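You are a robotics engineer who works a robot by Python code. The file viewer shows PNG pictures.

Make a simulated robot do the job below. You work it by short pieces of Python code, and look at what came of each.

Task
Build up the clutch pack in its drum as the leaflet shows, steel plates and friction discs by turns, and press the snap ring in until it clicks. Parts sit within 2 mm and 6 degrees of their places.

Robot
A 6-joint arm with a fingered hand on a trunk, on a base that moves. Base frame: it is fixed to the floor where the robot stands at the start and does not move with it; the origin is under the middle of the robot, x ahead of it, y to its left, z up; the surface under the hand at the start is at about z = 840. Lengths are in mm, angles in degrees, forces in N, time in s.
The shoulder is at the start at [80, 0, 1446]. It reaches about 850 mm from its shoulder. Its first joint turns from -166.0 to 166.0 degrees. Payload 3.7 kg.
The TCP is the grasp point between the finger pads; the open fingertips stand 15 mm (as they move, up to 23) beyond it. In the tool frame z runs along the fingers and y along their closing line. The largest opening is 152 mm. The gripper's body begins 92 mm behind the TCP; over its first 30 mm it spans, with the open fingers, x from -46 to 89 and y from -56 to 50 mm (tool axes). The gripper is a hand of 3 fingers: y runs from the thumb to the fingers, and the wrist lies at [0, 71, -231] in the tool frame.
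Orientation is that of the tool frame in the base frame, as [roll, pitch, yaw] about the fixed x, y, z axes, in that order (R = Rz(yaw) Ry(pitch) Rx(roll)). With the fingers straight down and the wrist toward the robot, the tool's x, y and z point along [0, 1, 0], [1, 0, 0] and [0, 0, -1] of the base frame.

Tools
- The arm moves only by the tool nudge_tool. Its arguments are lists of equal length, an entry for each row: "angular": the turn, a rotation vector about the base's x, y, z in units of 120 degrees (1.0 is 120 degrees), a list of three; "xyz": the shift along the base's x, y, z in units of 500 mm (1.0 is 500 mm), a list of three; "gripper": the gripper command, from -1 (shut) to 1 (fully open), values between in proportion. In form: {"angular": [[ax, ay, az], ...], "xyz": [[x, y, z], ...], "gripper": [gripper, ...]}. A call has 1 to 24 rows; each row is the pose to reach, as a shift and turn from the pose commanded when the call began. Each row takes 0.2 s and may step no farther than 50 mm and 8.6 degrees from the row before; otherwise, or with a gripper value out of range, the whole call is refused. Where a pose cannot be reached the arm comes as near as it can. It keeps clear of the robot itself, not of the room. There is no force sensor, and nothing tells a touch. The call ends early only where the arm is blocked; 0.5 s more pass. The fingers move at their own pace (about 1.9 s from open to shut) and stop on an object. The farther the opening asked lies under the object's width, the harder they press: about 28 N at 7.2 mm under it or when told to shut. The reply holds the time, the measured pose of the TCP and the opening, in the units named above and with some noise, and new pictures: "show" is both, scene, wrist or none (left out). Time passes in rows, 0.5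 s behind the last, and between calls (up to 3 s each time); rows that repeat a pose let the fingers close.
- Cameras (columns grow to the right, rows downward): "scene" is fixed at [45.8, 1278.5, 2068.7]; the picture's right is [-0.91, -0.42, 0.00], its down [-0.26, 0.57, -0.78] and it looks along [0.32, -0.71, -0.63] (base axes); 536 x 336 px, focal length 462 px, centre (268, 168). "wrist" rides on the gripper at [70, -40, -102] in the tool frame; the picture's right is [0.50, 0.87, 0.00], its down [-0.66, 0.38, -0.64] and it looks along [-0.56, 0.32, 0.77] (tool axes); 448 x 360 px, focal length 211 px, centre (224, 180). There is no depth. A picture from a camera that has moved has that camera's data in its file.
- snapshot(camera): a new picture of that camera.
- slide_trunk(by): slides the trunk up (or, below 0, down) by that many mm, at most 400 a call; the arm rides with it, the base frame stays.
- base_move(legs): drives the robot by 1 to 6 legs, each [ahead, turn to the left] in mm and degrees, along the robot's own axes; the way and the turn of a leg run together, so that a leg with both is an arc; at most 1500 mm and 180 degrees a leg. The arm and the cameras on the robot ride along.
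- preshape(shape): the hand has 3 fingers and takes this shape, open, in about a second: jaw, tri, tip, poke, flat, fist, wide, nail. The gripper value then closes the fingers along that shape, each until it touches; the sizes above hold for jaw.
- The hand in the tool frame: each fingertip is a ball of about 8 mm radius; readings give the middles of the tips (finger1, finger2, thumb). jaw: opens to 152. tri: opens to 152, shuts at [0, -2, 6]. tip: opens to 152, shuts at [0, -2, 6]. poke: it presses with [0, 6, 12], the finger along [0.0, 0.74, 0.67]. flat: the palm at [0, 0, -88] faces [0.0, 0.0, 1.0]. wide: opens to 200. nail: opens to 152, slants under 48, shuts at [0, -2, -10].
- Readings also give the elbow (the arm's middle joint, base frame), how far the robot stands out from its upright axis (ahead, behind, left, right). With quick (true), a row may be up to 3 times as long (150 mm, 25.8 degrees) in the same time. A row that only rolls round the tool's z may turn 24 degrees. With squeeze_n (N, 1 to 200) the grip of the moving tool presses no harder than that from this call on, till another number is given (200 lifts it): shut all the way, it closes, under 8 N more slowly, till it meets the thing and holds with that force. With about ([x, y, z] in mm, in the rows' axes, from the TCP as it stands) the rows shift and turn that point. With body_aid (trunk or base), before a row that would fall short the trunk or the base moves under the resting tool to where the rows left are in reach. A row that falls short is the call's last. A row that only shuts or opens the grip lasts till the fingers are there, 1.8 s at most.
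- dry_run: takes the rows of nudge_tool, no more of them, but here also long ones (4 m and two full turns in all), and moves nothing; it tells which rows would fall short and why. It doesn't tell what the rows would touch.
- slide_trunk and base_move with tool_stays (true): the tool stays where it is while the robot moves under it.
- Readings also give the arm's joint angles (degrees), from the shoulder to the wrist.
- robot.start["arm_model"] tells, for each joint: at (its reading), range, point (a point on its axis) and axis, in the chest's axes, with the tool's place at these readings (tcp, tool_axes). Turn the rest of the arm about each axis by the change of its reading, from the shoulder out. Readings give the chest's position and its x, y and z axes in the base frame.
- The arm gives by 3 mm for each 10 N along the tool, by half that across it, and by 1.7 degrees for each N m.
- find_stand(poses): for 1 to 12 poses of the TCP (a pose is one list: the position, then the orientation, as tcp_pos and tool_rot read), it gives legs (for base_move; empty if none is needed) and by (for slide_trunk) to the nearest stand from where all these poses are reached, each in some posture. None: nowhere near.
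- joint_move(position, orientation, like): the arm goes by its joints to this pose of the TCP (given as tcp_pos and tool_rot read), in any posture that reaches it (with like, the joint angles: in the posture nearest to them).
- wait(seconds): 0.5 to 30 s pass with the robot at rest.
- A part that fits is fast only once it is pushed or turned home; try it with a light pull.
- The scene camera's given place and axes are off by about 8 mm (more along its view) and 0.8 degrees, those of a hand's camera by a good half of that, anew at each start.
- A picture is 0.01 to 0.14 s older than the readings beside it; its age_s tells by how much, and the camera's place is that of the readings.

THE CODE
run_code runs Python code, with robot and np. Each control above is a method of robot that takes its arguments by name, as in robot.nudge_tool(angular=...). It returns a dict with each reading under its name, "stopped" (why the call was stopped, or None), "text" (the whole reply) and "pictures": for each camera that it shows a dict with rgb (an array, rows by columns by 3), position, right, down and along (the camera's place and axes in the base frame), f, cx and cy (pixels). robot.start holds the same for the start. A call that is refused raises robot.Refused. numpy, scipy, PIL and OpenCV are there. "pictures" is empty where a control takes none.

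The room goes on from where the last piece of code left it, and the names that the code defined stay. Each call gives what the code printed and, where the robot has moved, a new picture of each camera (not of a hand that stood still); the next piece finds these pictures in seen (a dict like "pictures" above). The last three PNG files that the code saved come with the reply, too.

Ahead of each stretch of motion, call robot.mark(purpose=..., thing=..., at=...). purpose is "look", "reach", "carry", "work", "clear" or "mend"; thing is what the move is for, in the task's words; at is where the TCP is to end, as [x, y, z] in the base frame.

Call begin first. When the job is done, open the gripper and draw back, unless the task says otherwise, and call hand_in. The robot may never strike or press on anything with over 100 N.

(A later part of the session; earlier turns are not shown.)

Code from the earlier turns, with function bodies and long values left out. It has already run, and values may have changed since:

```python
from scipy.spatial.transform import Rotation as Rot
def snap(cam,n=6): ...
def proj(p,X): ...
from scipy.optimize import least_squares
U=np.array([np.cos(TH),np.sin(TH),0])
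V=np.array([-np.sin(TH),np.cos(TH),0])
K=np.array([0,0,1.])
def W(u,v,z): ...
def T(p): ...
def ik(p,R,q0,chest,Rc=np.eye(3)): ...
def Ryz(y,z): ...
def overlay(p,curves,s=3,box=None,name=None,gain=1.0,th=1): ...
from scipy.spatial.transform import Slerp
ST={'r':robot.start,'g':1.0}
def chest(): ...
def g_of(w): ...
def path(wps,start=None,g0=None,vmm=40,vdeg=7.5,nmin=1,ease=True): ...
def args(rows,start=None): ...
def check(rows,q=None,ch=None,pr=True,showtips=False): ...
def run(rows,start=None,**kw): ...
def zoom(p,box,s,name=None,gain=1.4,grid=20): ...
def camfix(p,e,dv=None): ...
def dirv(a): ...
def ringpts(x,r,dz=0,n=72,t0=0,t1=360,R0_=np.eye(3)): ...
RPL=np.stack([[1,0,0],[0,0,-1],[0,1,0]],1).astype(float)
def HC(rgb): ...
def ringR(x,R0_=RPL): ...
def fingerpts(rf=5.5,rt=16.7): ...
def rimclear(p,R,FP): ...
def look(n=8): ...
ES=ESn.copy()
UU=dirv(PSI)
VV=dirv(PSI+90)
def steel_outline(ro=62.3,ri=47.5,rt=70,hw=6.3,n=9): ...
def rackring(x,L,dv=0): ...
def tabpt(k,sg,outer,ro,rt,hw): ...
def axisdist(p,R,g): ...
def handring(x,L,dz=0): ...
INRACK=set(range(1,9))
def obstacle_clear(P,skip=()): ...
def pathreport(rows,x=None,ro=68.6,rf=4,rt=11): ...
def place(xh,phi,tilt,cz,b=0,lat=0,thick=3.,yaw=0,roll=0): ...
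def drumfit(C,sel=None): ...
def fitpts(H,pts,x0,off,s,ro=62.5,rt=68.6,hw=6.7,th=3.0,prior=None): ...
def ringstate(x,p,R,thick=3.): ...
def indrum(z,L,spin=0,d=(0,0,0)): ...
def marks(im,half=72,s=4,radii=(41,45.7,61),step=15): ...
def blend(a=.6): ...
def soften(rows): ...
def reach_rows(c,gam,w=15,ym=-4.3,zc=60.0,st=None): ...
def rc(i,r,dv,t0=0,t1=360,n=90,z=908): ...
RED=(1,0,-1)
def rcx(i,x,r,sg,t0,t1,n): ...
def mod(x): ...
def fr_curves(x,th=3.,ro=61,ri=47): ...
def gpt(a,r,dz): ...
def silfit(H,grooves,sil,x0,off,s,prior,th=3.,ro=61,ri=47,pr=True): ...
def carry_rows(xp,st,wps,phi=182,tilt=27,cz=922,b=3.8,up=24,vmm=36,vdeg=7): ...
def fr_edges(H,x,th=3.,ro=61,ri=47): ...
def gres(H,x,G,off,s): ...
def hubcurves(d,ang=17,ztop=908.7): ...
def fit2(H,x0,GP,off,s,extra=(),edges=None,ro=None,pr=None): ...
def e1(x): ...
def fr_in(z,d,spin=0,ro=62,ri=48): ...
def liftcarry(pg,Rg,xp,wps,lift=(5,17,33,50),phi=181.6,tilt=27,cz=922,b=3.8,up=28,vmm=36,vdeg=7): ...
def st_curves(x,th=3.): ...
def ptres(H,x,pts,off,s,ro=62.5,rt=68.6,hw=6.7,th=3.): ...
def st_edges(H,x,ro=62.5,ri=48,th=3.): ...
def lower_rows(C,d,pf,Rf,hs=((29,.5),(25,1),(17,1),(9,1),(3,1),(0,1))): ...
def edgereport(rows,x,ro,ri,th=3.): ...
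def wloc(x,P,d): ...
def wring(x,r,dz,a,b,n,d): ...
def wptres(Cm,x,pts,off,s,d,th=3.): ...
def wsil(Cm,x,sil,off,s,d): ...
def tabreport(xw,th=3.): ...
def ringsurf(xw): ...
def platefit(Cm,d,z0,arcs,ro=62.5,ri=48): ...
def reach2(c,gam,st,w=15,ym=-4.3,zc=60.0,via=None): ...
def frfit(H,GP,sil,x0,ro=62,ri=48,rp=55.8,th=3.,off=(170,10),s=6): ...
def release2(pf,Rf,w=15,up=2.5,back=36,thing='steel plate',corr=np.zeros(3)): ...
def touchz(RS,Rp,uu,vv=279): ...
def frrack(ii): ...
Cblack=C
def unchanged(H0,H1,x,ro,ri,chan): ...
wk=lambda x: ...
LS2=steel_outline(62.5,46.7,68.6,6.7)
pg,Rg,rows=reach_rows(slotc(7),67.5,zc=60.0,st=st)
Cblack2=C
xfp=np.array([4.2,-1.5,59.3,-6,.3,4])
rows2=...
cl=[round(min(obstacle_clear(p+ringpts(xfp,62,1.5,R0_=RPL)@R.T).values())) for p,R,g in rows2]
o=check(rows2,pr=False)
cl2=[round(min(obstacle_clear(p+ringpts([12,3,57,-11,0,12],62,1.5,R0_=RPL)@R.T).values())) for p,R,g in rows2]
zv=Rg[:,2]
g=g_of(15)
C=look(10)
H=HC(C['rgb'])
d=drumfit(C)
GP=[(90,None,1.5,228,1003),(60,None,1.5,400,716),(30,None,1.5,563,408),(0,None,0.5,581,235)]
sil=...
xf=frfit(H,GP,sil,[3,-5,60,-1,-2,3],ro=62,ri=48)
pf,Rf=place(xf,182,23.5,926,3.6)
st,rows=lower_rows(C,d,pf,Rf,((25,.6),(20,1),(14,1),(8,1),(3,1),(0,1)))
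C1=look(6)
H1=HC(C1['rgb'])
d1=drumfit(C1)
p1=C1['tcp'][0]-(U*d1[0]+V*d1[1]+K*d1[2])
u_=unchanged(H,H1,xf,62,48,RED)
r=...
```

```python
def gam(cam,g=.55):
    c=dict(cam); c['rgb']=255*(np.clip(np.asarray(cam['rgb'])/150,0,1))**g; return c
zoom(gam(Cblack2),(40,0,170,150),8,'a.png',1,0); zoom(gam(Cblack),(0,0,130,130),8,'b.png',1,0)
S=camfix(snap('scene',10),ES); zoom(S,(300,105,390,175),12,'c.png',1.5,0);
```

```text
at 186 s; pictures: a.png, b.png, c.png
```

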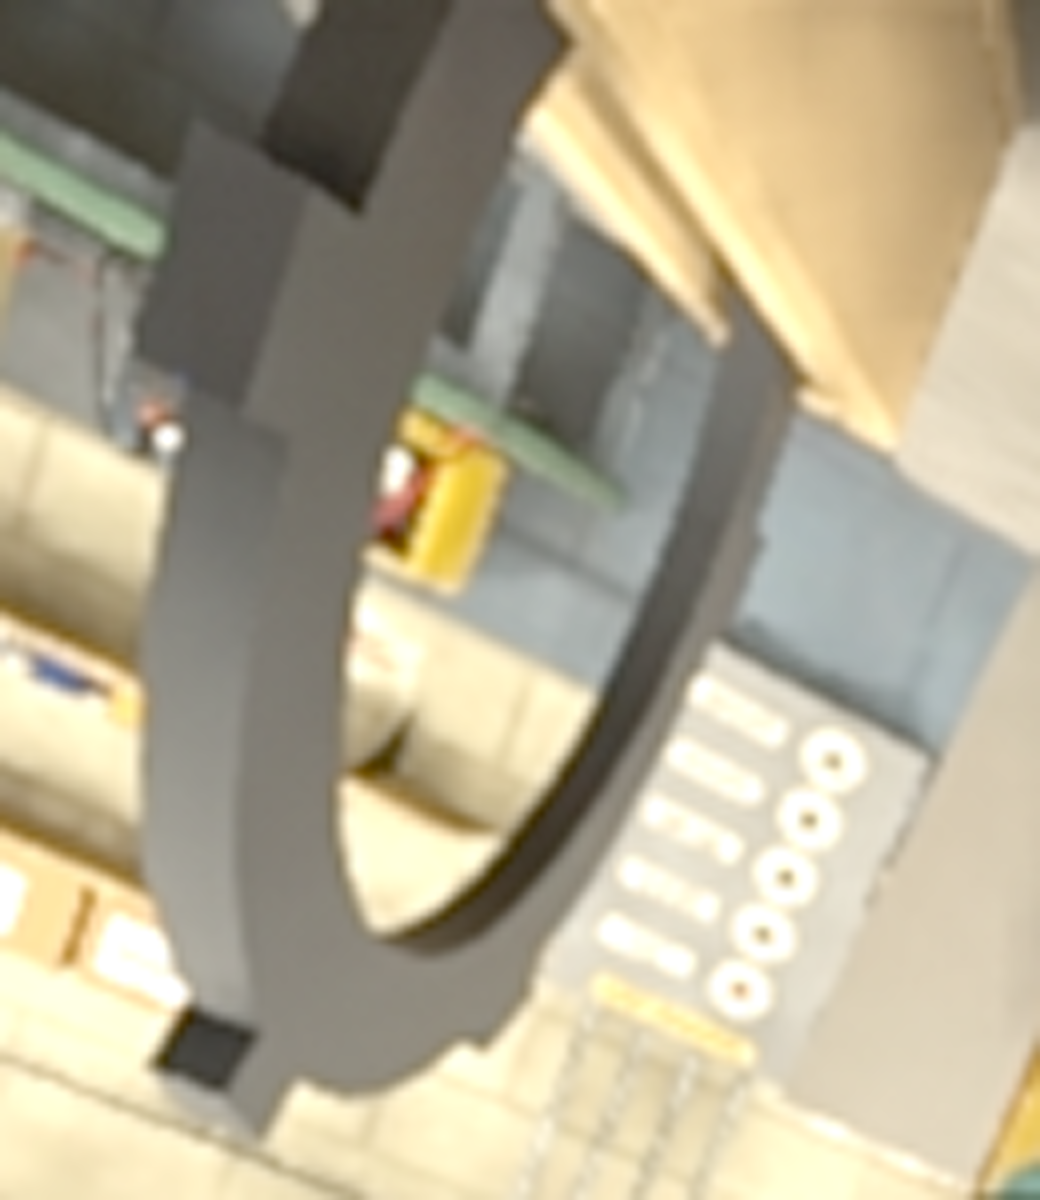

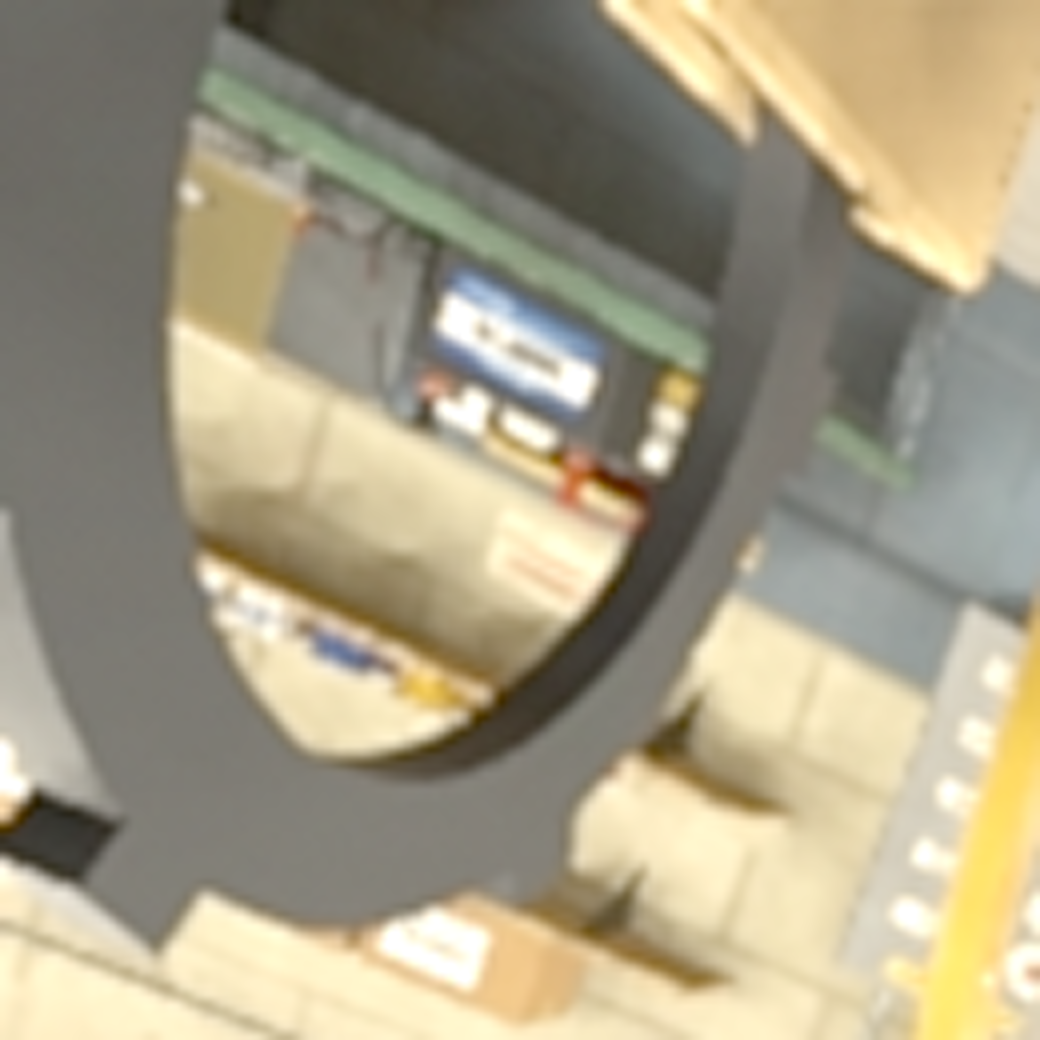

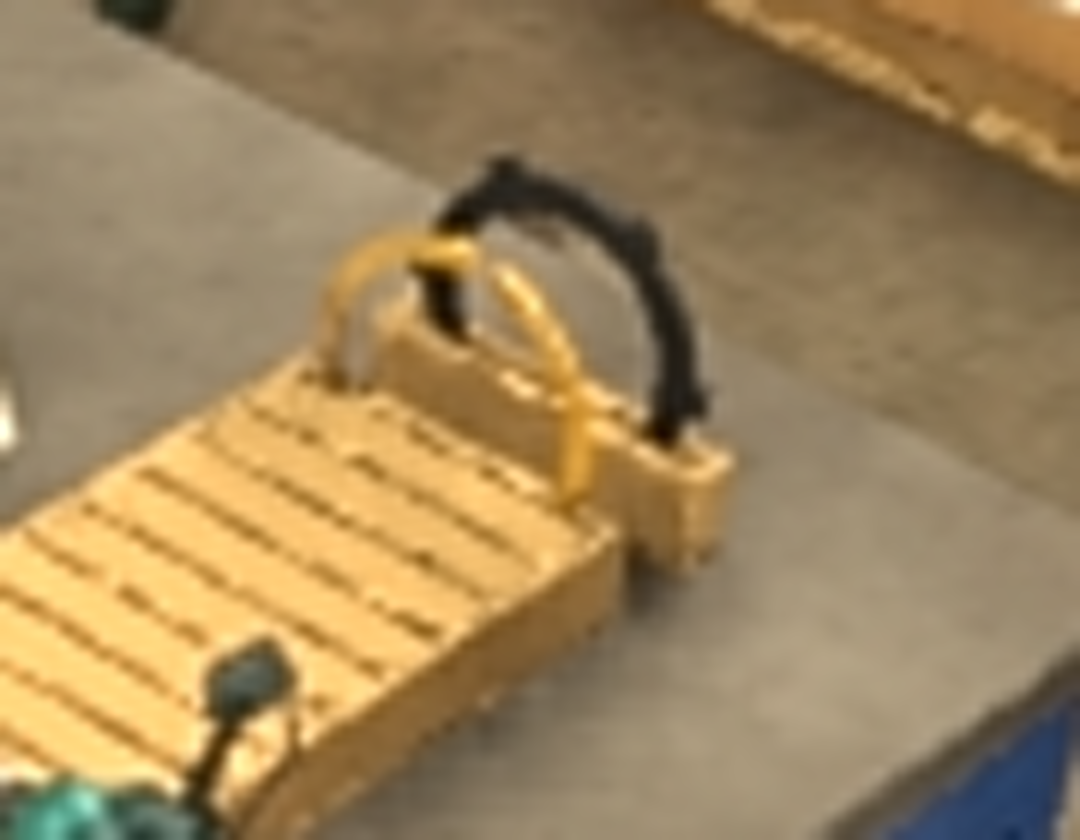

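```python
A=[(180,1,1,1,198,118),(180,1,1,0,308,178),(180,-1,1,1,135,345),(180,-1,1,0,243,415),(180,1,0,0,358,210),(180,-1,0,0,288,437),(120,1,0,1,196,1003),(120,1,0,0,258,1032),(120,1,1,0,223,1092),(120,1,1,1,157,1063),(120,-1,1,0,262,1138),(120,-1,0,0,297,1080),(60,1,1,0,487,1050),(60,-1,1,0,530,995),(0,-1,1,0,763,538)]
B=[(120,1,0,0,122,825),(120,1,1,0,80,880),(120,-1,1,0,158,950),(120,-1,0,0,203,890),(120,1,0,1,35,787),(60,1,1,0,507,903),(60,-1,1,0,570,855),(0,-1,1,0,833,378)]
def bres(Cm,x,pts,off,s,dd=np.zeros(3)):
    return np.concatenate([proj(Cm,rackring(x[:6],[tabpt(k,sg,ou,x[7],x[8],x[9])[None]],bk*x[6])[0][0]+dd)-[off[0]+a/s,off[1]+b/s] for k,sg,ou,bk,a,b in pts])
# both pictures: rings were seen about 0.7 mm more +v and 1..1.7 mm lower than the rack model
f=lambda x:np.r_[bres(Cblack2,x,A,(40,0),8,VV*.7-K*1.7)/.4,bres(Cblack,x,B,(0,0),8,VV*.7-K*1.+x[10:13])/.4,(x[7]-62.5)/.3,(x[8]-68.6)/.5,(x[9]-6.7)/.3,x[10:13]/1.]
s_=least_squares(f,[560,-198,916,0,0,0,7,62.5,68.6,6.7,0,0,0],loss='soft_l1'); xb=s_.x; print(xb.round(2),np.sqrt(np.diag(np.linalg.inv(s_.jac.T@s_.jac))).round(2),(s_.fun*.4).round(1))
LB=steel_outline(62.5,46.5,68.6,6.7)
overlay(gam(Cblack2),[l+VV*.7-K*1.7 for l in rackring(xb[:6],LB)]+[(l+VV*.7-K*1.7,(0,160,255)) for l in rackring(xb[:6],LB,xb[6])],6,(30,0,200,160),'a.png',1)
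overlay(S,rackring(xb[:6],LB)+[rc(8,61,0)],12,(300,105,390,175),'c.png',1.5);
```

```text
[ 5.6057e+02 -1.9818e+02  9.0846e+02  1.3000e-01 -8.0000e-02 -2.0000e-01
  5.4100e+00  6.2630e+01  6.8180e+01  6.3900e+00  6.3000e-01 -1.4200e+00
 -4.8000e-01] [1.12 0.34 0.17 0.14 0.17 0.13 0.15 0.31 0.37 0.13 0.77 0.87 0.35] [ 0.7  0.1  0.2  0.2  0.3  0.4 -0.2 -1.4 -0.7  0.4 -0.2 -1.6 -1.2 -0.4
  0.3 -0.1  0.1  0.1 -1.  -0.1  0.2  0.2 -0.1  0.2 -0.2  0.3  0.4 -0.2
 -0.  -0.2  0.  -0.7 -0.2  0.5  0.3  0.3 -0.3  0.2 -0.  -0.6  0.7  0.9
  0.6 -0.1 -0.5 -0.2  0.2 -0.3 -0.4  0.3 -0.6 -0.2]
at 186 s; pictures: a.png, c.png
```

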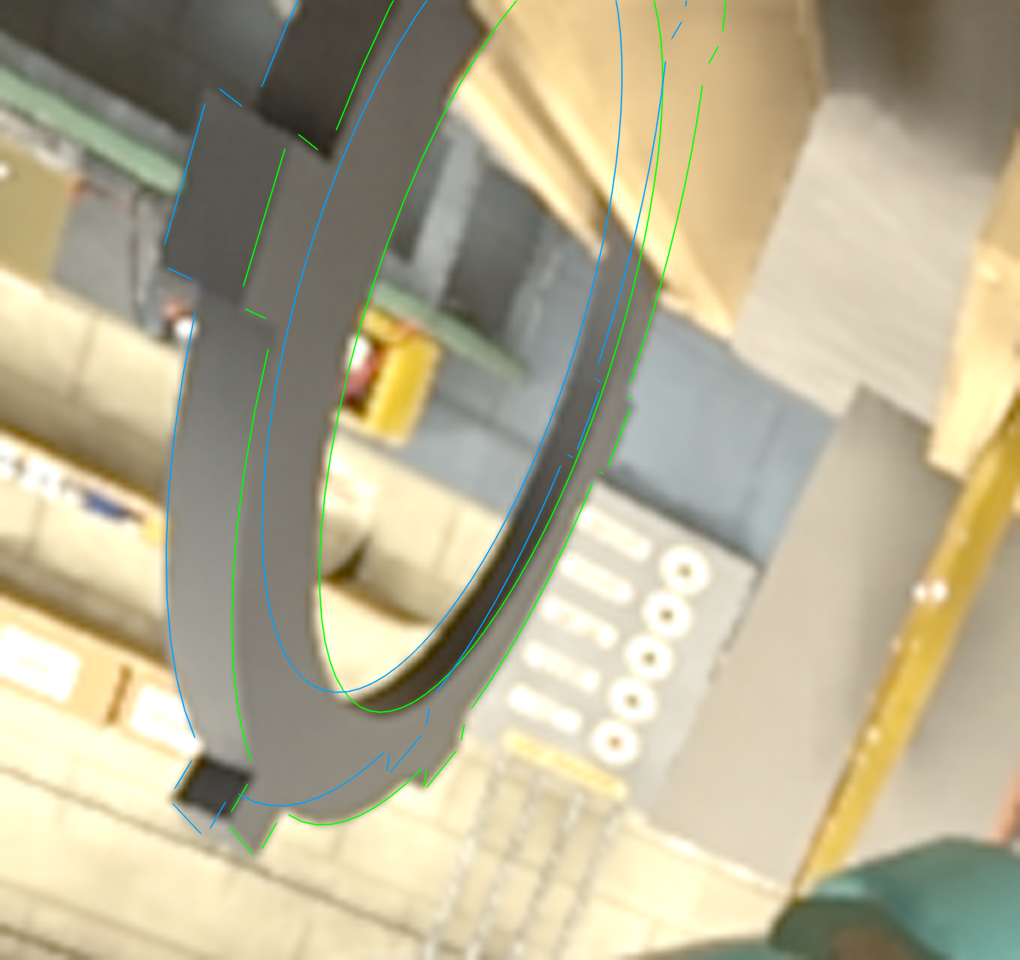

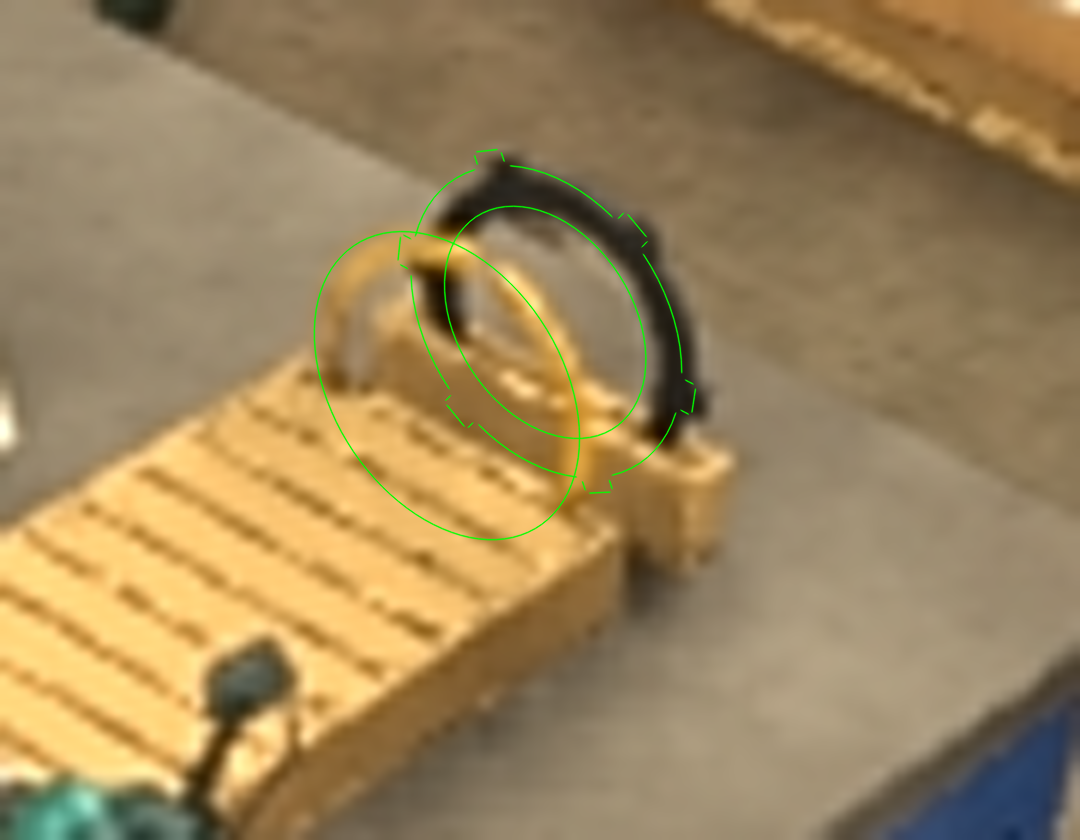

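```python
cb=W(560.6,-200.9,908.4); BLACK=False
st=blend(); pg,Rg,rows=reach_rows(cb,60,w=18,ym=-4.6,zc=60.0,st=st); pathreport(rows,rf=12.5,rt=16)
dr=robot.dry_run(**args(rows,st)); print(dr['text'][:600])
xbp=np.array([6.5,1.2,58.3,-9,.3,7])
def liftcarry2(pg,Rg,xp,wps,pf,Rf,lift=(5,17,35,58),up=34,vmm=38,vdeg=7.2):
    st=(pg+K*lift[-1],Rg); sl=Slerp([0,1],Rot.from_matrix([Rg,Rf]))
    wp=[(W(*p),sl(s).as_matrix(),-1) for p,s in wps]+[(pf+K*up,Rf,-1)]
    return [(pg+K*h,Rg,-1) for h in lift]+soften(path(wp,start=st,g0=-1,vmm=vmm,vdeg=vdeg))
pf,Rf=place(xbp,181.6,21,931,2.5,thick=5.5); print(T(pf),rimclear(pf,Rf,fingerpts(6,12)))
rows2=liftcarry2(pg,Rg,xbp,[((500,-200,1060),.12),((486,-180,1092),.33),((474,-110,1086),.55),((482,170,1025),.92)],pf,Rf)
pathreport(rows2,xbp,ro=68)
print([round(min(obstacle_clear(p+ringpts([18,8,54,-18,0,20],66,2.7,R0_=RPL)@R.T).values())) for p,R,g in rows2])
```

```text
[460. 252. 970.] [  41.   -7.   96. -122.  -38.  -59.] 0.0  fingers {'rings': 346, 'box': 126, 'drum': 34}
[458. 212. 972.] [  46.  -10.  100. -119.  -38.  -55.] 0.0  fingers {'rings': 314, 'box': 102, 'drum': 44}
[457. 173. 974.] [  52.  -13.  103. -116.  -37.  -51.] 0.0  fingers {'rings': 281, 'box': 81, 'drum': 64}
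[456. 133. 975.] [  59.  -15.  106. -111.  -34.  -48.] 0.0  fingers {'rings': 250, 'box': 71, 'drum': 90}
[456.  93. 975.] [  67.  -16.  109. -105.  -30.  -47.] 0.0  fingers {'rings': 216, 'box': 70, 'drum': 119}
[456.  52. 976.] [ 76. -16. 111. -95. -25. -50.] 0.0  fingers {'rings': 175, 'box': 71, 'drum': 151}
[457.  12. 976.] [ 85. -15. 112. -79. -21. -60.] 0.0  fingers {'rings': 135, 'box': 71, 'drum': 187}
[458. -32. 975.] [ 94. -13. 112. -54. -18. -78.] 0.0  fingers {'rings': 97, 'box': 71, 'drum': 227}
[458. -79. 973.] [ 103.   -9.  111.  -27.  -20. -100.] 0.0  fingers {'rings': 61, 'box': 70, 'drum': 271}
[ 459. -124.  970.] [ 111.   -5.  109.  -10.  -24. -112.] 0.0  fingers {'rings': 43, 'box': 67, 'drum': 315}
[ 463. -164.  966.] [ 116.    0.  105.   -3.  -30. -114.] 0.0  fingers {'rings': 39, 'box': 63, 'drum': 354}
[ 471. -194.  960.] [ 118.    5.  100.   -2.  -35. -110.] 0.0  fingers {'rings': 44, 'box': 62, 'drum': 385}
[ 485. -197.  952.] [ 117.    7.   96.   -5.  -36. -106.] 0.0  fingers {'rings': 38, 'box': 51, 'drum': 386}
[ 489. -198.  949.] [ 117.    8.   95.   -6.  -36. -104.] 0.0  fingers {'rings': 37, 'box': 48, 'drum': 386}
every row is in reach
fingertips at the last pose, as now bent (base frame): [[379.0, -363.0, 936.0], [391.0, -368.0, 958.0], [377.0, -386.0, 947.0]]
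[483.70434007 278.28469579 946.96806462] 5.196073873861906
[ 509. -198.  943.] [ 115.   11.   90.   -9.  -34. -100.] 0.0  ring {'rings': 40, 'box': 30, 'drum': 396} fingers {'rings': 30, 'box': 44, 'drum': 383}
[ 509. -198.  955.] [ 115.   11.   93.   -9.  -36. -101.] 0.0  ring {'rings': 40, 'box': 30, 'drum': 396} fingers {'rings': 32, 'box': 54, 'drum': 384}
[ 509. -198.  973.] [ 115.   11.   96.   -8.  -40. -102.] 0.0  ring {'rings': 40, 'box': 31, 'drum': 396} fingers {'rings': 35, 'box': 71, 'drum': 385}
[ 509. -198.  996.] [ 115.   12.  100.   -7.  -45. -103.] 0.0  ring {'rings': 40, 'box': 36, 'drum': 396} fingers {'rings': 45, 'box': 93, 'drum': 388}
[ 505. -199. 1025.] [ 115.   12.  105.   -5.  -46. -108.] 0.0  ring {'rings': 43, 'box': 57, 'drum': 401} fingers {'rings': 66, 'box': 120, 'drum': 398}
[ 500. -200. 1060.] [ 117.   12.  110.   -2.  -46. -115.] 0.0  ring {'rings': 52, 'box': 90, 'drum': 409} fingers {'rings': 94, 'box': 153, 'drum': 412}
[ 495. -196. 1078.] [ 117.   11.  112.    3.  -42. -123.] 0.0  ring {'rings': 59, 'box': 110, 'drum': 411} fingers {'rings': 109, 'box': 169, 'drum': 417}
[ 489. -187. 1090.] [ 118.    9.  115.    8.  -37. -131.] 0.0  ring {'rings': 62, 'box': 123, 'drum': 405} fingers {'rings': 119, 'box': 179, 'drum': 411}
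[ 484. -174. 1092.] [ 118.    6.  116.   16.  -31. -142.] 0.0  ring {'rings': 59, 'box': 127, 'drum': 390} fingers {'rings': 119, 'box': 180, 'drum': 398}
[ 479. -149. 1090.] [ 116.    2.  117.   25.  -24. -156.] 0.0  ring {'rings': 48, 'box': 125, 'drum': 363} fingers {'rings': 116, 'box': 177, 'drum': 373}
[ 475. -119. 1087.] [ 114.   -2.  118.   37.  -18. -172.] 0.8  ring {'rings': 40, 'box': 125, 'drum': 330} fingers {'rings': 116, 'box': 174, 'drum': 344}
[ 472.  -88. 1083.] [ 108.   -6.  120.   31.  -13. -172.] 7.7  ring {'rings': 41, 'box': 127, 'drum': 297} fingers {'rings': 121, 'box': 170, 'drum': 316}
[ 471.  -53. 1078.] [ 102.   -9.  121.   27.   -7. -172.] 9.4  ring {'rings': 55, 'box': 126, 'drum': 262} fingers {'rings': 131, 'box': 165, 'drum': 284}
[ 472.  -14. 1071.] [ 98. -11. 118. -62.   5. -87.] 0.0  ring {'rings': 80, 'box': 123, 'drum': 224} fingers {'rings': 148, 'box': 158, 'drum': 249}
[ 474.   26. 1062.] [  90.  -13.  117.    4.    8. -159.] 0.0  ring {'rings': 113, 'box': 119, 'drum': 185} fingers {'rings': 172, 'box': 149, 'drum': 212}
[ 477.   68. 1052.] [  83.  -13.  114.   12.   14. -172.] 4.1  ring {'rings': 149, 'box': 114, 'drum': 148} fingers {'rings': 198, 'box': 139, 'drum': 175}
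[ 479.  109. 1042.] [  77.  -13.  110.    8.   19. -172.] 11.9  ring {'rings': 187, 'box': 108, 'drum': 115} fingers {'rings': 226, 'box': 129, 'drum': 141}
[ 481.  149. 1031.] [  72.  -12.  106.    4.   23. -172.] 19.9  ring {'rings': 224, 'box': 102, 'drum': 88} fingers {'rings': 257, 'box': 120, 'drum': 110}
[ 482.  187. 1020.] [  68.  -10.  102.    0.   26. -172.] 28.9  ring {'rings': 261, 'box': 101, 'drum': 67} fingers {'rings': 288, 'box': 117, 'drum': 87}
[ 483.  224. 1005.] [  64.   -9.   97.   -2.   29. -172.] 39.3  ring {'rings': 297, 'box': 106, 'drum': 48} fingers {'rings': 320, 'box': 122, 'drum': 68}
[483. 260. 989.] [  61.   -6.   91.   -4.   32. -172.] 49.5  ring {'rings': 333, 'box': 119, 'drum': 32} fingers {'rings': 352, 'box': 134, 'drum': 48}
[484. 274. 983.] [  60.   -5.   89.   -4.   33. -172.] 53.2  ring {'rings': 347, 'box': 126, 'drum': 26} fingers {'rings': 365, 'box': 141, 'drum': 41}
[484. 278. 981.] [  59.   -5.   88.   -5.   33. -172.] 54.5  ring {'rings': 351, 'box': 129, 'drum': 24} fingers {'rings': 369, 'box': 143, 'drum': 39}
[13, 13, 13, 18, 26, 34, 41, 44, 41, 31, 25, 30, 47, 74, 103, 98, 92, 77, 53, 32, 16, 10, 8]
at 186 s; pictures: scene, wrist
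```

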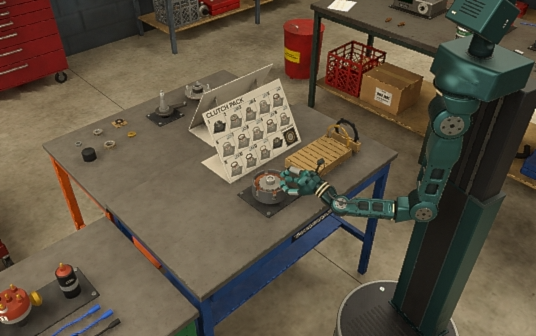

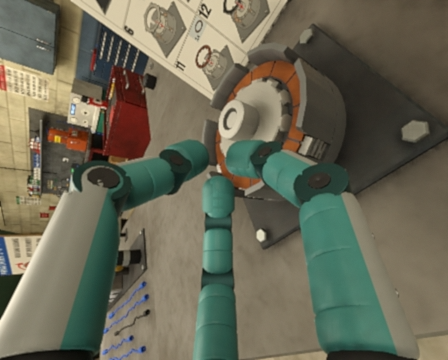

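```python
def Rhand(az,pitch,rho):
    """tool z toward azimuth az, pitched down; rho 0: y to the left (rack), 90: y down"""
    z=dirv(az)*np.cos(np.radians(pitch))-K*np.sin(np.radians(pitch)); l=np.cross(K,dirv(az)); dn=np.cross(l,z); dn*=-np.sign(dn[2])
    return Ryz(l*np.cos(np.radians(rho))+dn*np.sin(np.radians(rho)),z)
def handang(R):
    z=T(R[:,2]); az=np.degrees(np.arctan2(z[1],z[0])); pt=-np.degrees(np.arcsin(z[2])); l=np.cross(K,dirv(az)); dn=Rhand(az,pt,90)[:,1]
    return np.round([az,pt,np.degrees(np.arctan2(R[:,1]@dn,R[:,1]@l))],1)
print(handang(Rg),handang(Rf))
def carry3(pg,Rg,wps,pf,Rf,lift=(5,17,35,58),up=34,vmm=40,vdeg=7.2):
    st=(pg+K*lift[-1],Rg); wp=[(W(*p),Rhand(*a),-1) for p,a in wps]+[(pf+K*up,Rf,-1)]
    return [(pg+K*h,Rg,-1) for h in lift]+soften(path(wp,start=st,g0=-1,vmm=vmm,vdeg=vdeg))
qg=ik(pg,Rg,np.array([115,11,90,-9,-34,-100.]),*chest())[0]
for wps in ([((503,-197,1055),(1.6,31,8)),((492,-165,1082),(1.6,33,32)),((484,-90,1076),(1.6,33,55)),((482,60,1045),(2,28,75)),((483,200,1010),(4,18,86))],
            [((503,-197,1055),(0,32,8)),((492,-165,1082),(-3,35,32)),((484,-90,1076),(-6,36,55)),((482,60,1045),(-4,30,75)),((483,200,1010),(2,19,86))]):
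    rows2=carry3(pg,Rg,wps,pf,Rf); o=check(rows2,q=qg,pr=False); Q=np.array([q for q,e in o])
    print(len(rows2),max(e for q,e in o),'J4',Q[:,3].round(0),'J5',Q[:,4].round(0),'J6',Q[:,5].round(0),np.abs(np.diff(Q,axis=0)).max(0).round(0))
    for xx in (xbp,[18,8,54,-18,0,20]): print([round(min(obstacle_clear(p+ringpts(xx,66,2.7,R0_=RPL)@R.T).values())) for p,R,g in rows2])
```

```text
[ 1.6 30.  -0. ] [ 8.7 11.8 87.7]
23 2.2142124599887306e-11 J4 [  -9.   -9.   -8.   -7.   -5.   -3.    0.    3.    7.   11.   15.   17.
   18.   13.    1.  -25.  -82. -113. -126. -134. -141. -143. -144.] J5 [-34. -36. -40. -45. -49. -52. -50. -48. -46. -42. -39. -35. -30. -23.
 -16. -11. -11. -18. -25. -33. -41. -44. -45.] J6 [-100. -101. -102. -103. -108. -115. -123. -131. -139. -148. -156. -164.
 -169. -170. -164. -143.  -90.  -63.  -54.  -48.  -41.  -39.  -39.] [ 9.  4.  9. 58.  8. 54.]
[30, 30, 30, 35, 41, 43, 43, 39, 33, 23, 15, 17, 34, 64, 92, 87, 84, 71, 51, 38, 28, 25, 24]
[13, 13, 13, 18, 25, 27, 26, 23, 17, 9, 4, 11, 29, 57, 78, 73, 70, 65, 41, 24, 13, 10, 8]
23 9.571126572083813e-12 J4 [  -9.   -9.   -8.   -7.   -7.   -7.   -6.   -5.   -4.   -3.   -4.   -6.
  -10.  -20.  -35.  -55.  -82. -103. -118. -130. -140. -143. -144.] J5 [-34. -36. -40. -45. -50. -54. -53. -51. -49. -46. -42. -39. -33. -28.
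 -23. -21. -21. -24. -29. -34. -41. -44. -45.] J6 [-100. -101. -102. -103. -107. -112. -119. -126. -132. -139. -144. -148.
 -147. -143. -132. -117.  -93.  -75.  -63.  -52.  -43.  -40.  -39.] [ 8.  4.  9. 27.  7. 24.]
[30, 30, 30, 35, 42, 46, 46, 42, 35, 23, 12, 15, 36, 66, 88, 83, 81, 70, 49, 36, 28, 25, 24]
[13, 13, 13, 18, 26, 29, 29, 25, 19, 9, 3, 13, 33, 62, 75, 70, 67, 64, 40, 23, 13, 9, 8]
at 186 s; pictures: none, as the robot has not moved
```

```python
robot.mark(purpose='reach',thing='black end plate',at=pg.tolist()); r=run(rows,start=st)
C=look(10); print(T(C['tcp'][0]),T(rows[-1][0])); Cb3=C
xb0=[560.6,-198.2,908.4,0,0,0]
overlay(gam(C,.7),rackring(xb0,LB)+[(l,(0,160,255)) for l in rackring(xb0,LB,5.5)]+[(rc(8,61,dv),(255,255,0)) for dv in (-1.5,1.5)],5,(150,20,400,220),'a.png',1); zoom(gam(C,.7),(150,20,400,220),5,'b.png',1,0);
```

```text
t 188.9 stopped None uvz [ 490.6 -198.6  951.1] rot [-179.9, 60.1, 159.6] w 17.1 q [116.8, 8.4, 0.0, 94.7, -5.2, -35.7, -104.8] chest [3.8, 5.0, 1372.8]
[ 490.27389685 -199.01499625  951.94515643] [ 489.48516467 -198.28462304  949.4       ]
at 189 s; pictures: scene, wrist, a.png, b.png
```

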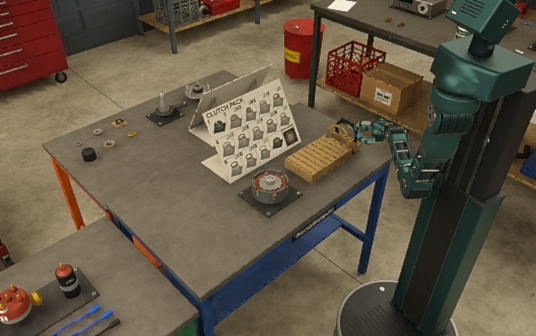

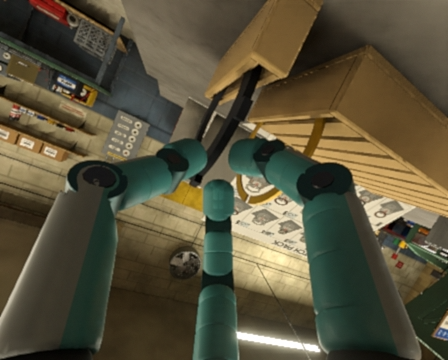

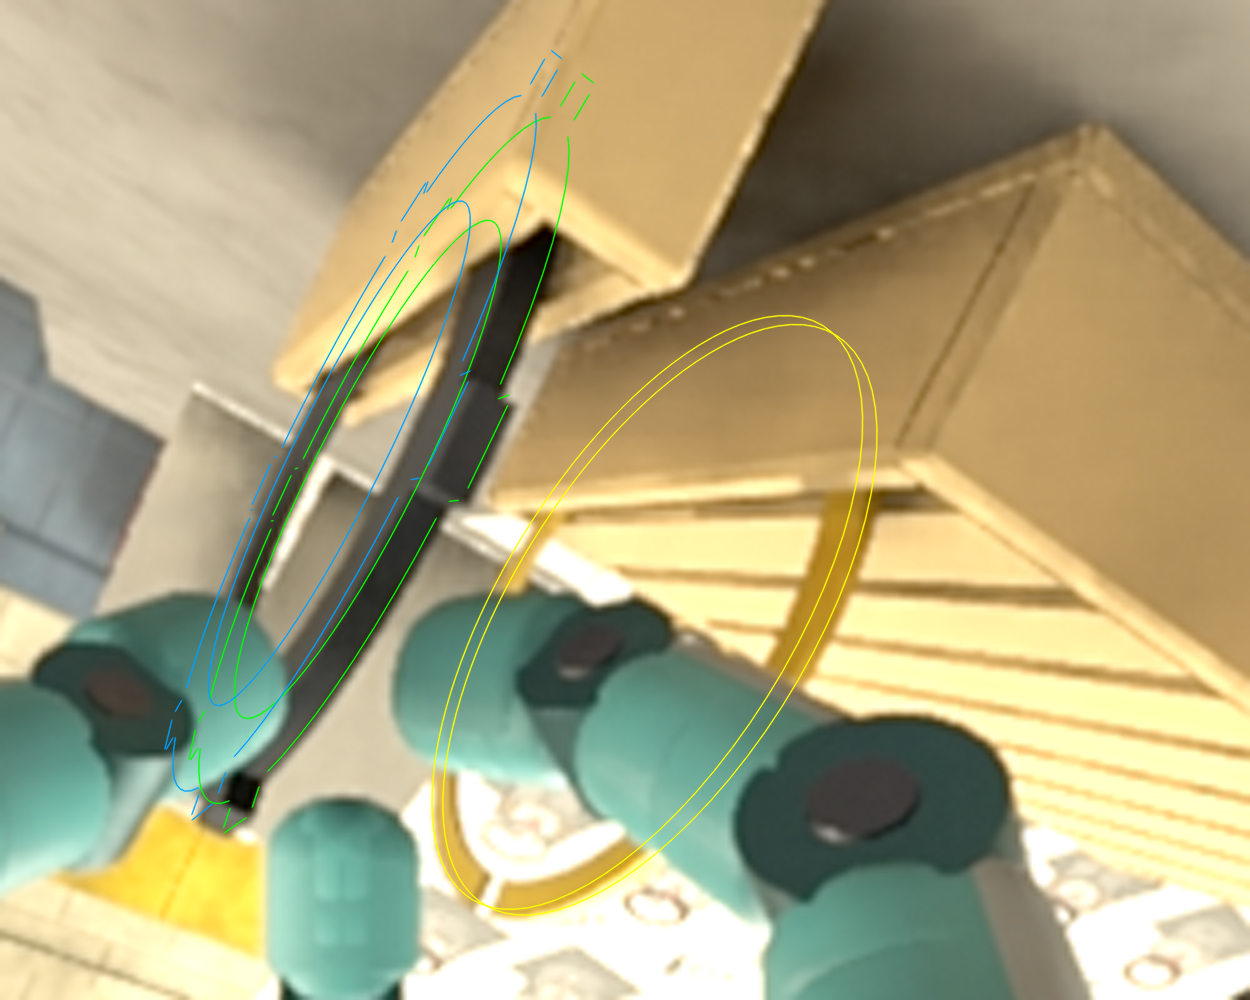

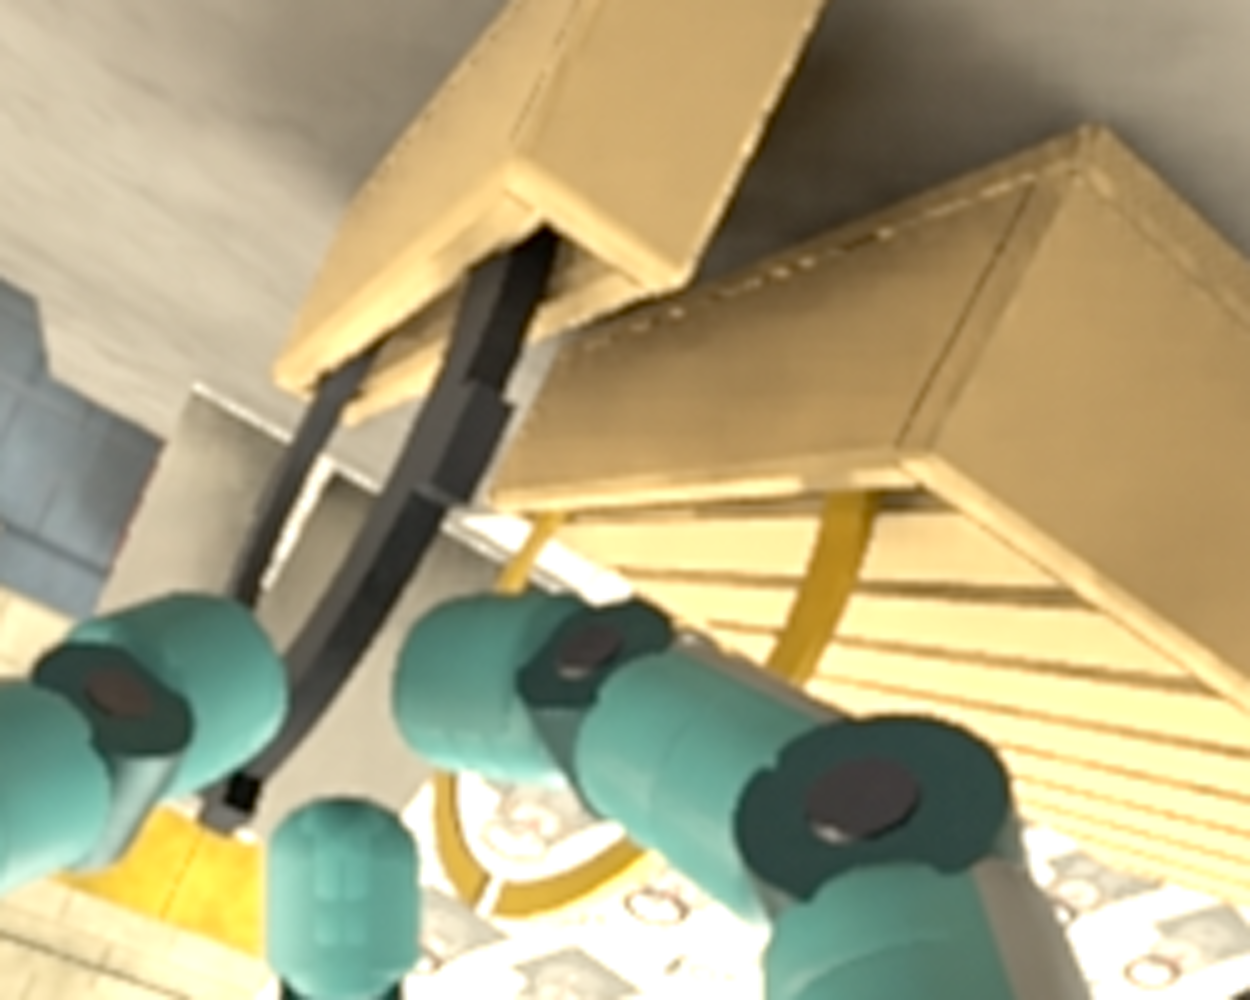

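```python
P3=[(180,1,1,1,471,384),(180,1,1,0,513,406),(180,-1,1,1,428,482),(180,-1,1,0,469,505),(120,1,0,1,232,770),(120,1,0,0,262,783),(120,1,1,1,221,803),(120,1,1,0,250,817)]
s_=least_squares(lambda e:np.r_[bres(C,np.r_[xb0,5.5,62.5,68.4,6.5],P3,(150,20),5,UU*e[0]+VV*e[1]+K*e[2])/.5,e/1.],[0,0,0]); e=s_.x; print(e.round(2),(s_.fun*.5).round(1))
st=(C['tcp'][0]-(UU*e[0]+VV*e[1]+K*e[2]),C['tcp'][1]); print(T(st[0]),T(ST['cmd'][0]))
rows2=carry3(pg,Rg,[((503,-197,1057),(0,32,8)),((492,-165,1088),(-3,35,32)),((484,-90,1084),(-6,36,55)),((482,60,1048),(-4,30,75)),((483,200,1012),(2,19,86))],pf,Rf)
o=check(rows2,q=qg,pr=False); Q=np.array([q for q,e_ in o]); print(len(rows2),max(e_ for q,e_ in o),np.abs(np.diff(Q,axis=0)).max(0).round(0))
print([round(min(obstacle_clear(p+ringpts([18,8,54,-18,0,20],66,2.7,R0_=RPL)@R.T).values())) for p,R,g in rows2])
assert len(rows2)<=24 and np.linalg.norm(e)<2.5 and max(e_ for q,e_ in o)<.1
zv=Rg[:,2]; g=g_of(18)
robot.mark(purpose='reach',thing='black end plate',at=pg.tolist())
r=run([(pg-zv*d_,Rg,g) for d_ in (13,5,0)]+[(pg,Rg,-1)]*2,start=st); print(np.round(r['fingertips'],1))
if 4<r['gripper_width']<9.5:
    robot.mark(purpose='carry',thing='black end plate',at=pf.tolist()); r=run(rows2,start=ST['cmd'])
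C=look(8); H=HC(C['rgb']); d=drumfit(C); print(d.round(2),np.round(r['fingertips'],1))
def bl_curves(x): return handring(x,LB)+[(l,(0,160,255)) for l in handring(x,LB,5.5)]
overlay(gam(H,.7),bl_curves(xbp),6,(170,10,330,220),'b.png',1); zoom(gam(C,.7),(170,10,330,220),6,'a.png',1,0);
```

```text
[0.7  0.88 0.57] [ 0.8 -0.7  0.1 -0.3 -0.5  0.5 -0.9  0.3 -0.1 -0.4  0.5 -0.2 -0.4  0.4
  0.5  0.4  0.3  0.4  0.3]
[ 489.60369718 -199.91268134  951.37728901] [ 489.48516467 -198.28462304  949.4       ]
23 1.739964952241035e-12 [ 8.  4. 10. 27.  7. 24.]
[13, 13, 13, 18, 26, 29, 30, 28, 23, 15, 10, 18, 37, 64, 79, 73, 69, 66, 42, 24, 13, 10, 8]
t 190.9 stopped None uvz [ 508.9 -196.6  938.3] rot [-179.7, 59.9, 159.7] w 8.0 q [114.7, 10.4, 0.0, 89.1, -9.5, -32.5, -100.2] chest [3.9, 4.7, 1372.8]
[[  6.4   4.4   2.4]
 [ -6.5   3.1   4. ]
 [ -0.3 -13.1   5.9]]
t 195.9 stopped None uvz [485.5 280.3 979.8] rot [-101.9, 2.3, -104.2] w 7.3 q [42.1, -1.3, 0.0, 82.7, -143.8, -46.1, -39.0] chest [4.0, 4.9, 1372.8]
[ 0.79 -0.01  0.18] [[  2.9   2.3   0.3]
 [ -4.4   2.2   3.5]
 [ -0.1 -14.1   6.3]]
at 196 s; pictures: scene, wrist, b.png, a.png
```

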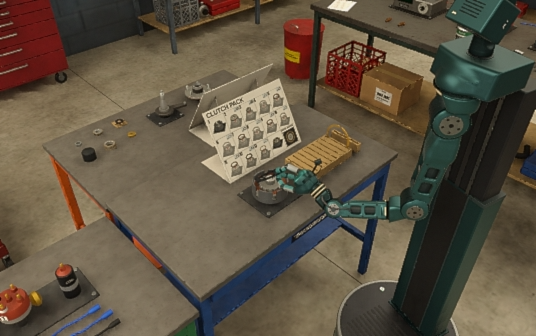

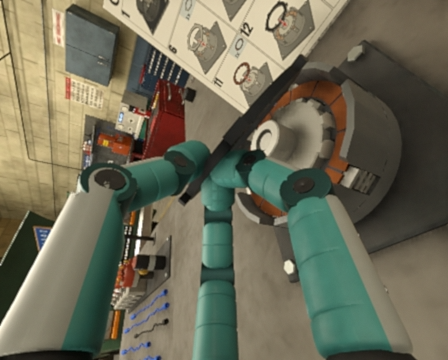

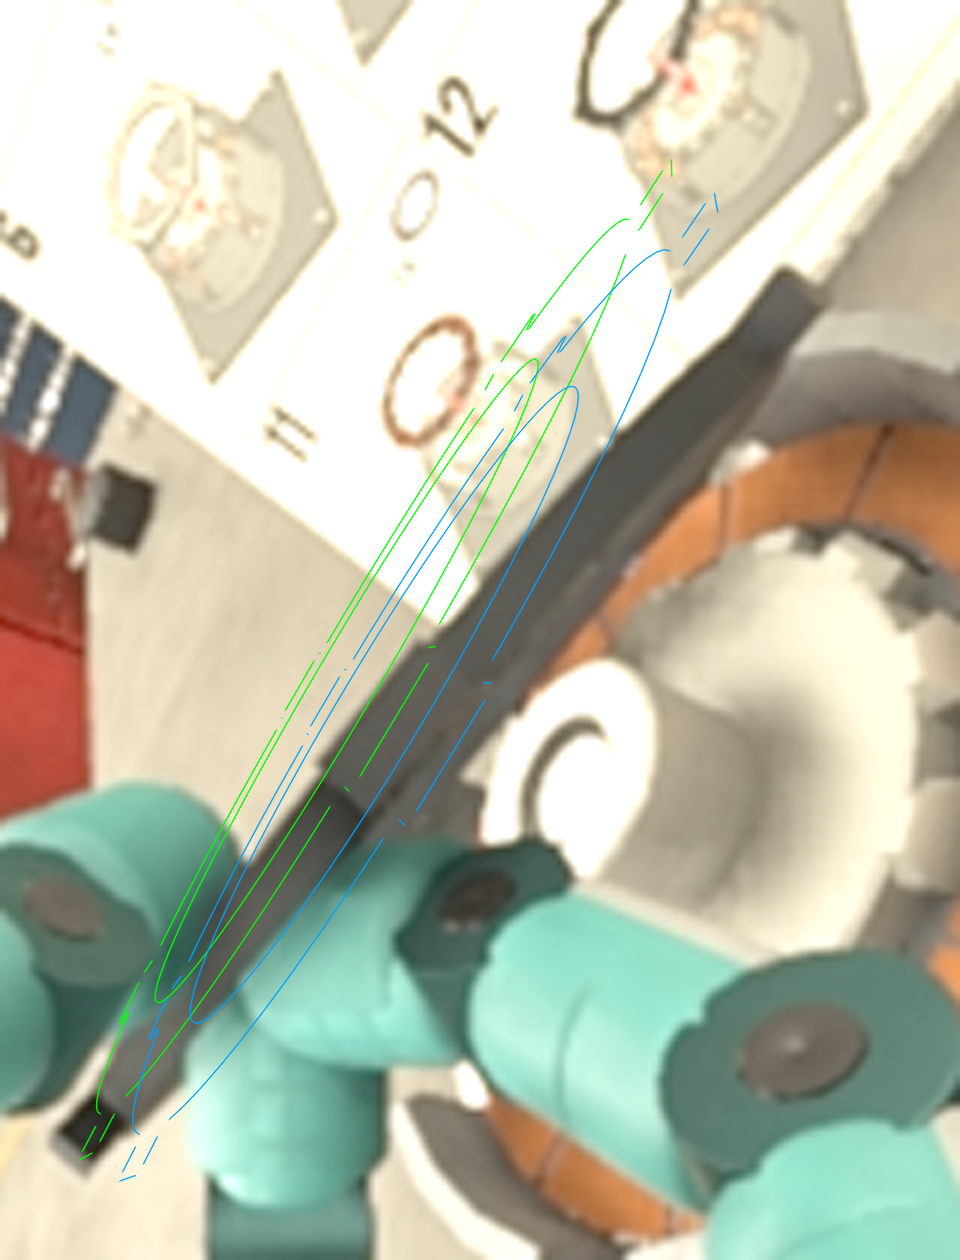

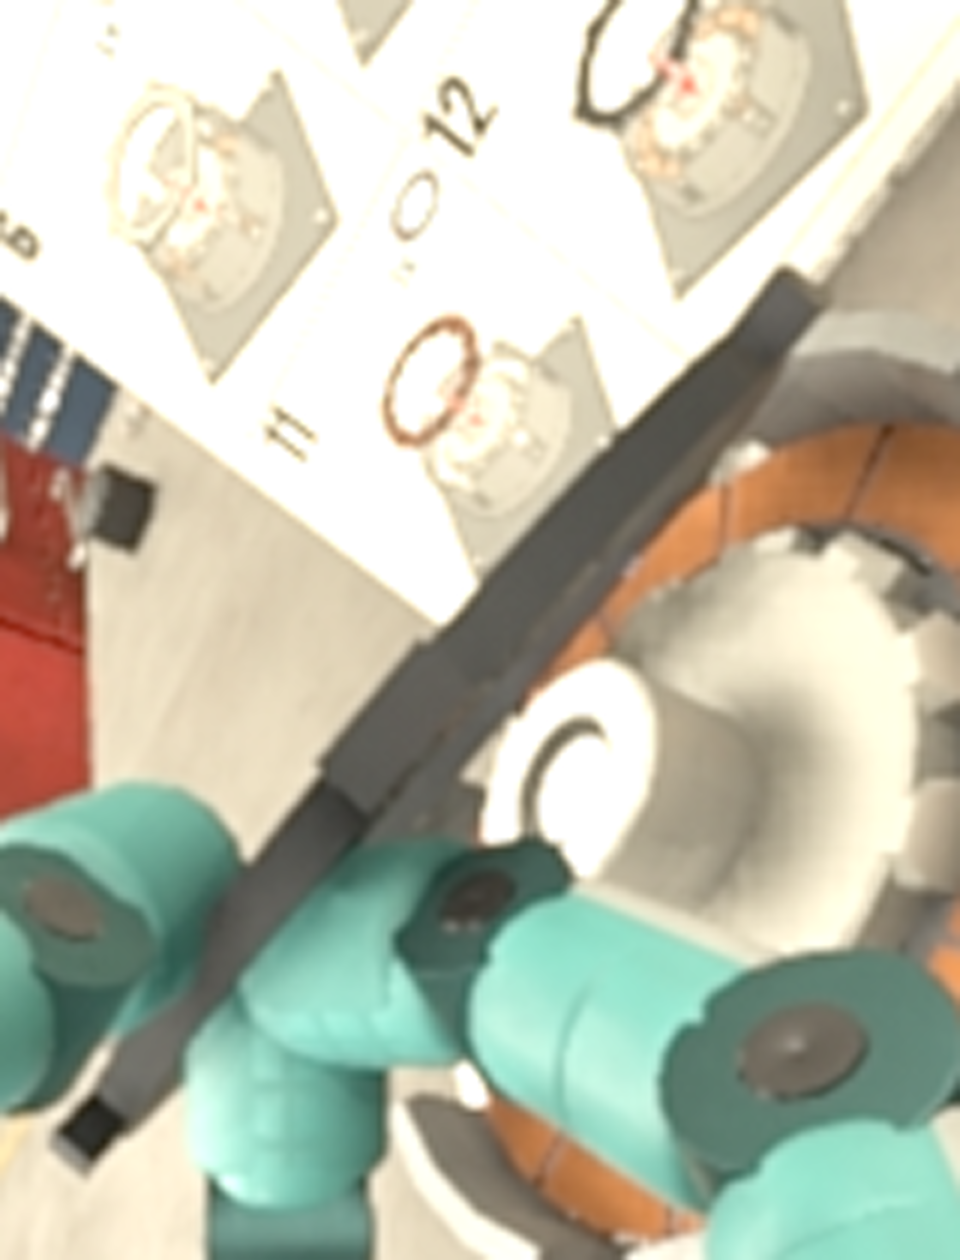

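```python
Cn=look(8); Hn=HC(Cn['rgb']); print(ST['r']['clock'],np.round(ST['r']['fingertips'],1))
pts=[(60,-1,1,0,420,640),(60,1,1,0,320,768),(60,1,1,1,372,815),(0,1,1,0,783,267),(0,1,1,1,822,305),(0,1,0,0,737,330),(0,1,0,1,778,365),(120,-1,0,0,93,1097),(120,-1,0,1,122,1125),(120,-1,1,0,58,1135),(120,-1,1,1,88,1163)]
def bprior(x):
    l=ringR(x).T@(np.array([0,-5.9,4.1])-x[:3]); return [(np.hypot(l[0],l[1])-55.5)/2,(l[2]-2.75)/1.5]
xk=fitpts(H,pts,[6,12,55,-22,0,6],(170,10),6,rt=68.4,hw=6.5,th=5.5,prior=bprior)
overlay(gam(Hn,.7),bl_curves(xk),6,(170,10,330,220),'b.png',1); zoom(gam(Hn,.5),(170,10,330,220),6,'a.png',1,0)
ringstate(xk,C['tcp'][0]-(U*d[0]+V*d[1]+K*d[2]),C['tcp'][1],5.5)
```

```text
195.9 [[  2.9   2.3   0.3]
 [ -4.4   2.2   3.5]
 [ -0.1 -14.1   6.3]]
[  6.39  13.1   52.68 -24.48  -2.27   6.85] sd [0.14 0.38 0.31 0.34 0.26 0.2 ] 
 [ 1.  -0.  -0.2  0.1 -0.3 -0.2 -0.1 -0.   0.8  0.2 -0.4 -0.3 -0.1  0.2
 -0.2 -0.7  1.3  0.  -0.7 -0.1  0.6  0.7 -0.6  0.1]
centre [ -6.    1.9 953.2] tilt 36.7 toward -1.1 y az 182.0
at 196 s; pictures: b.png, a.png
```

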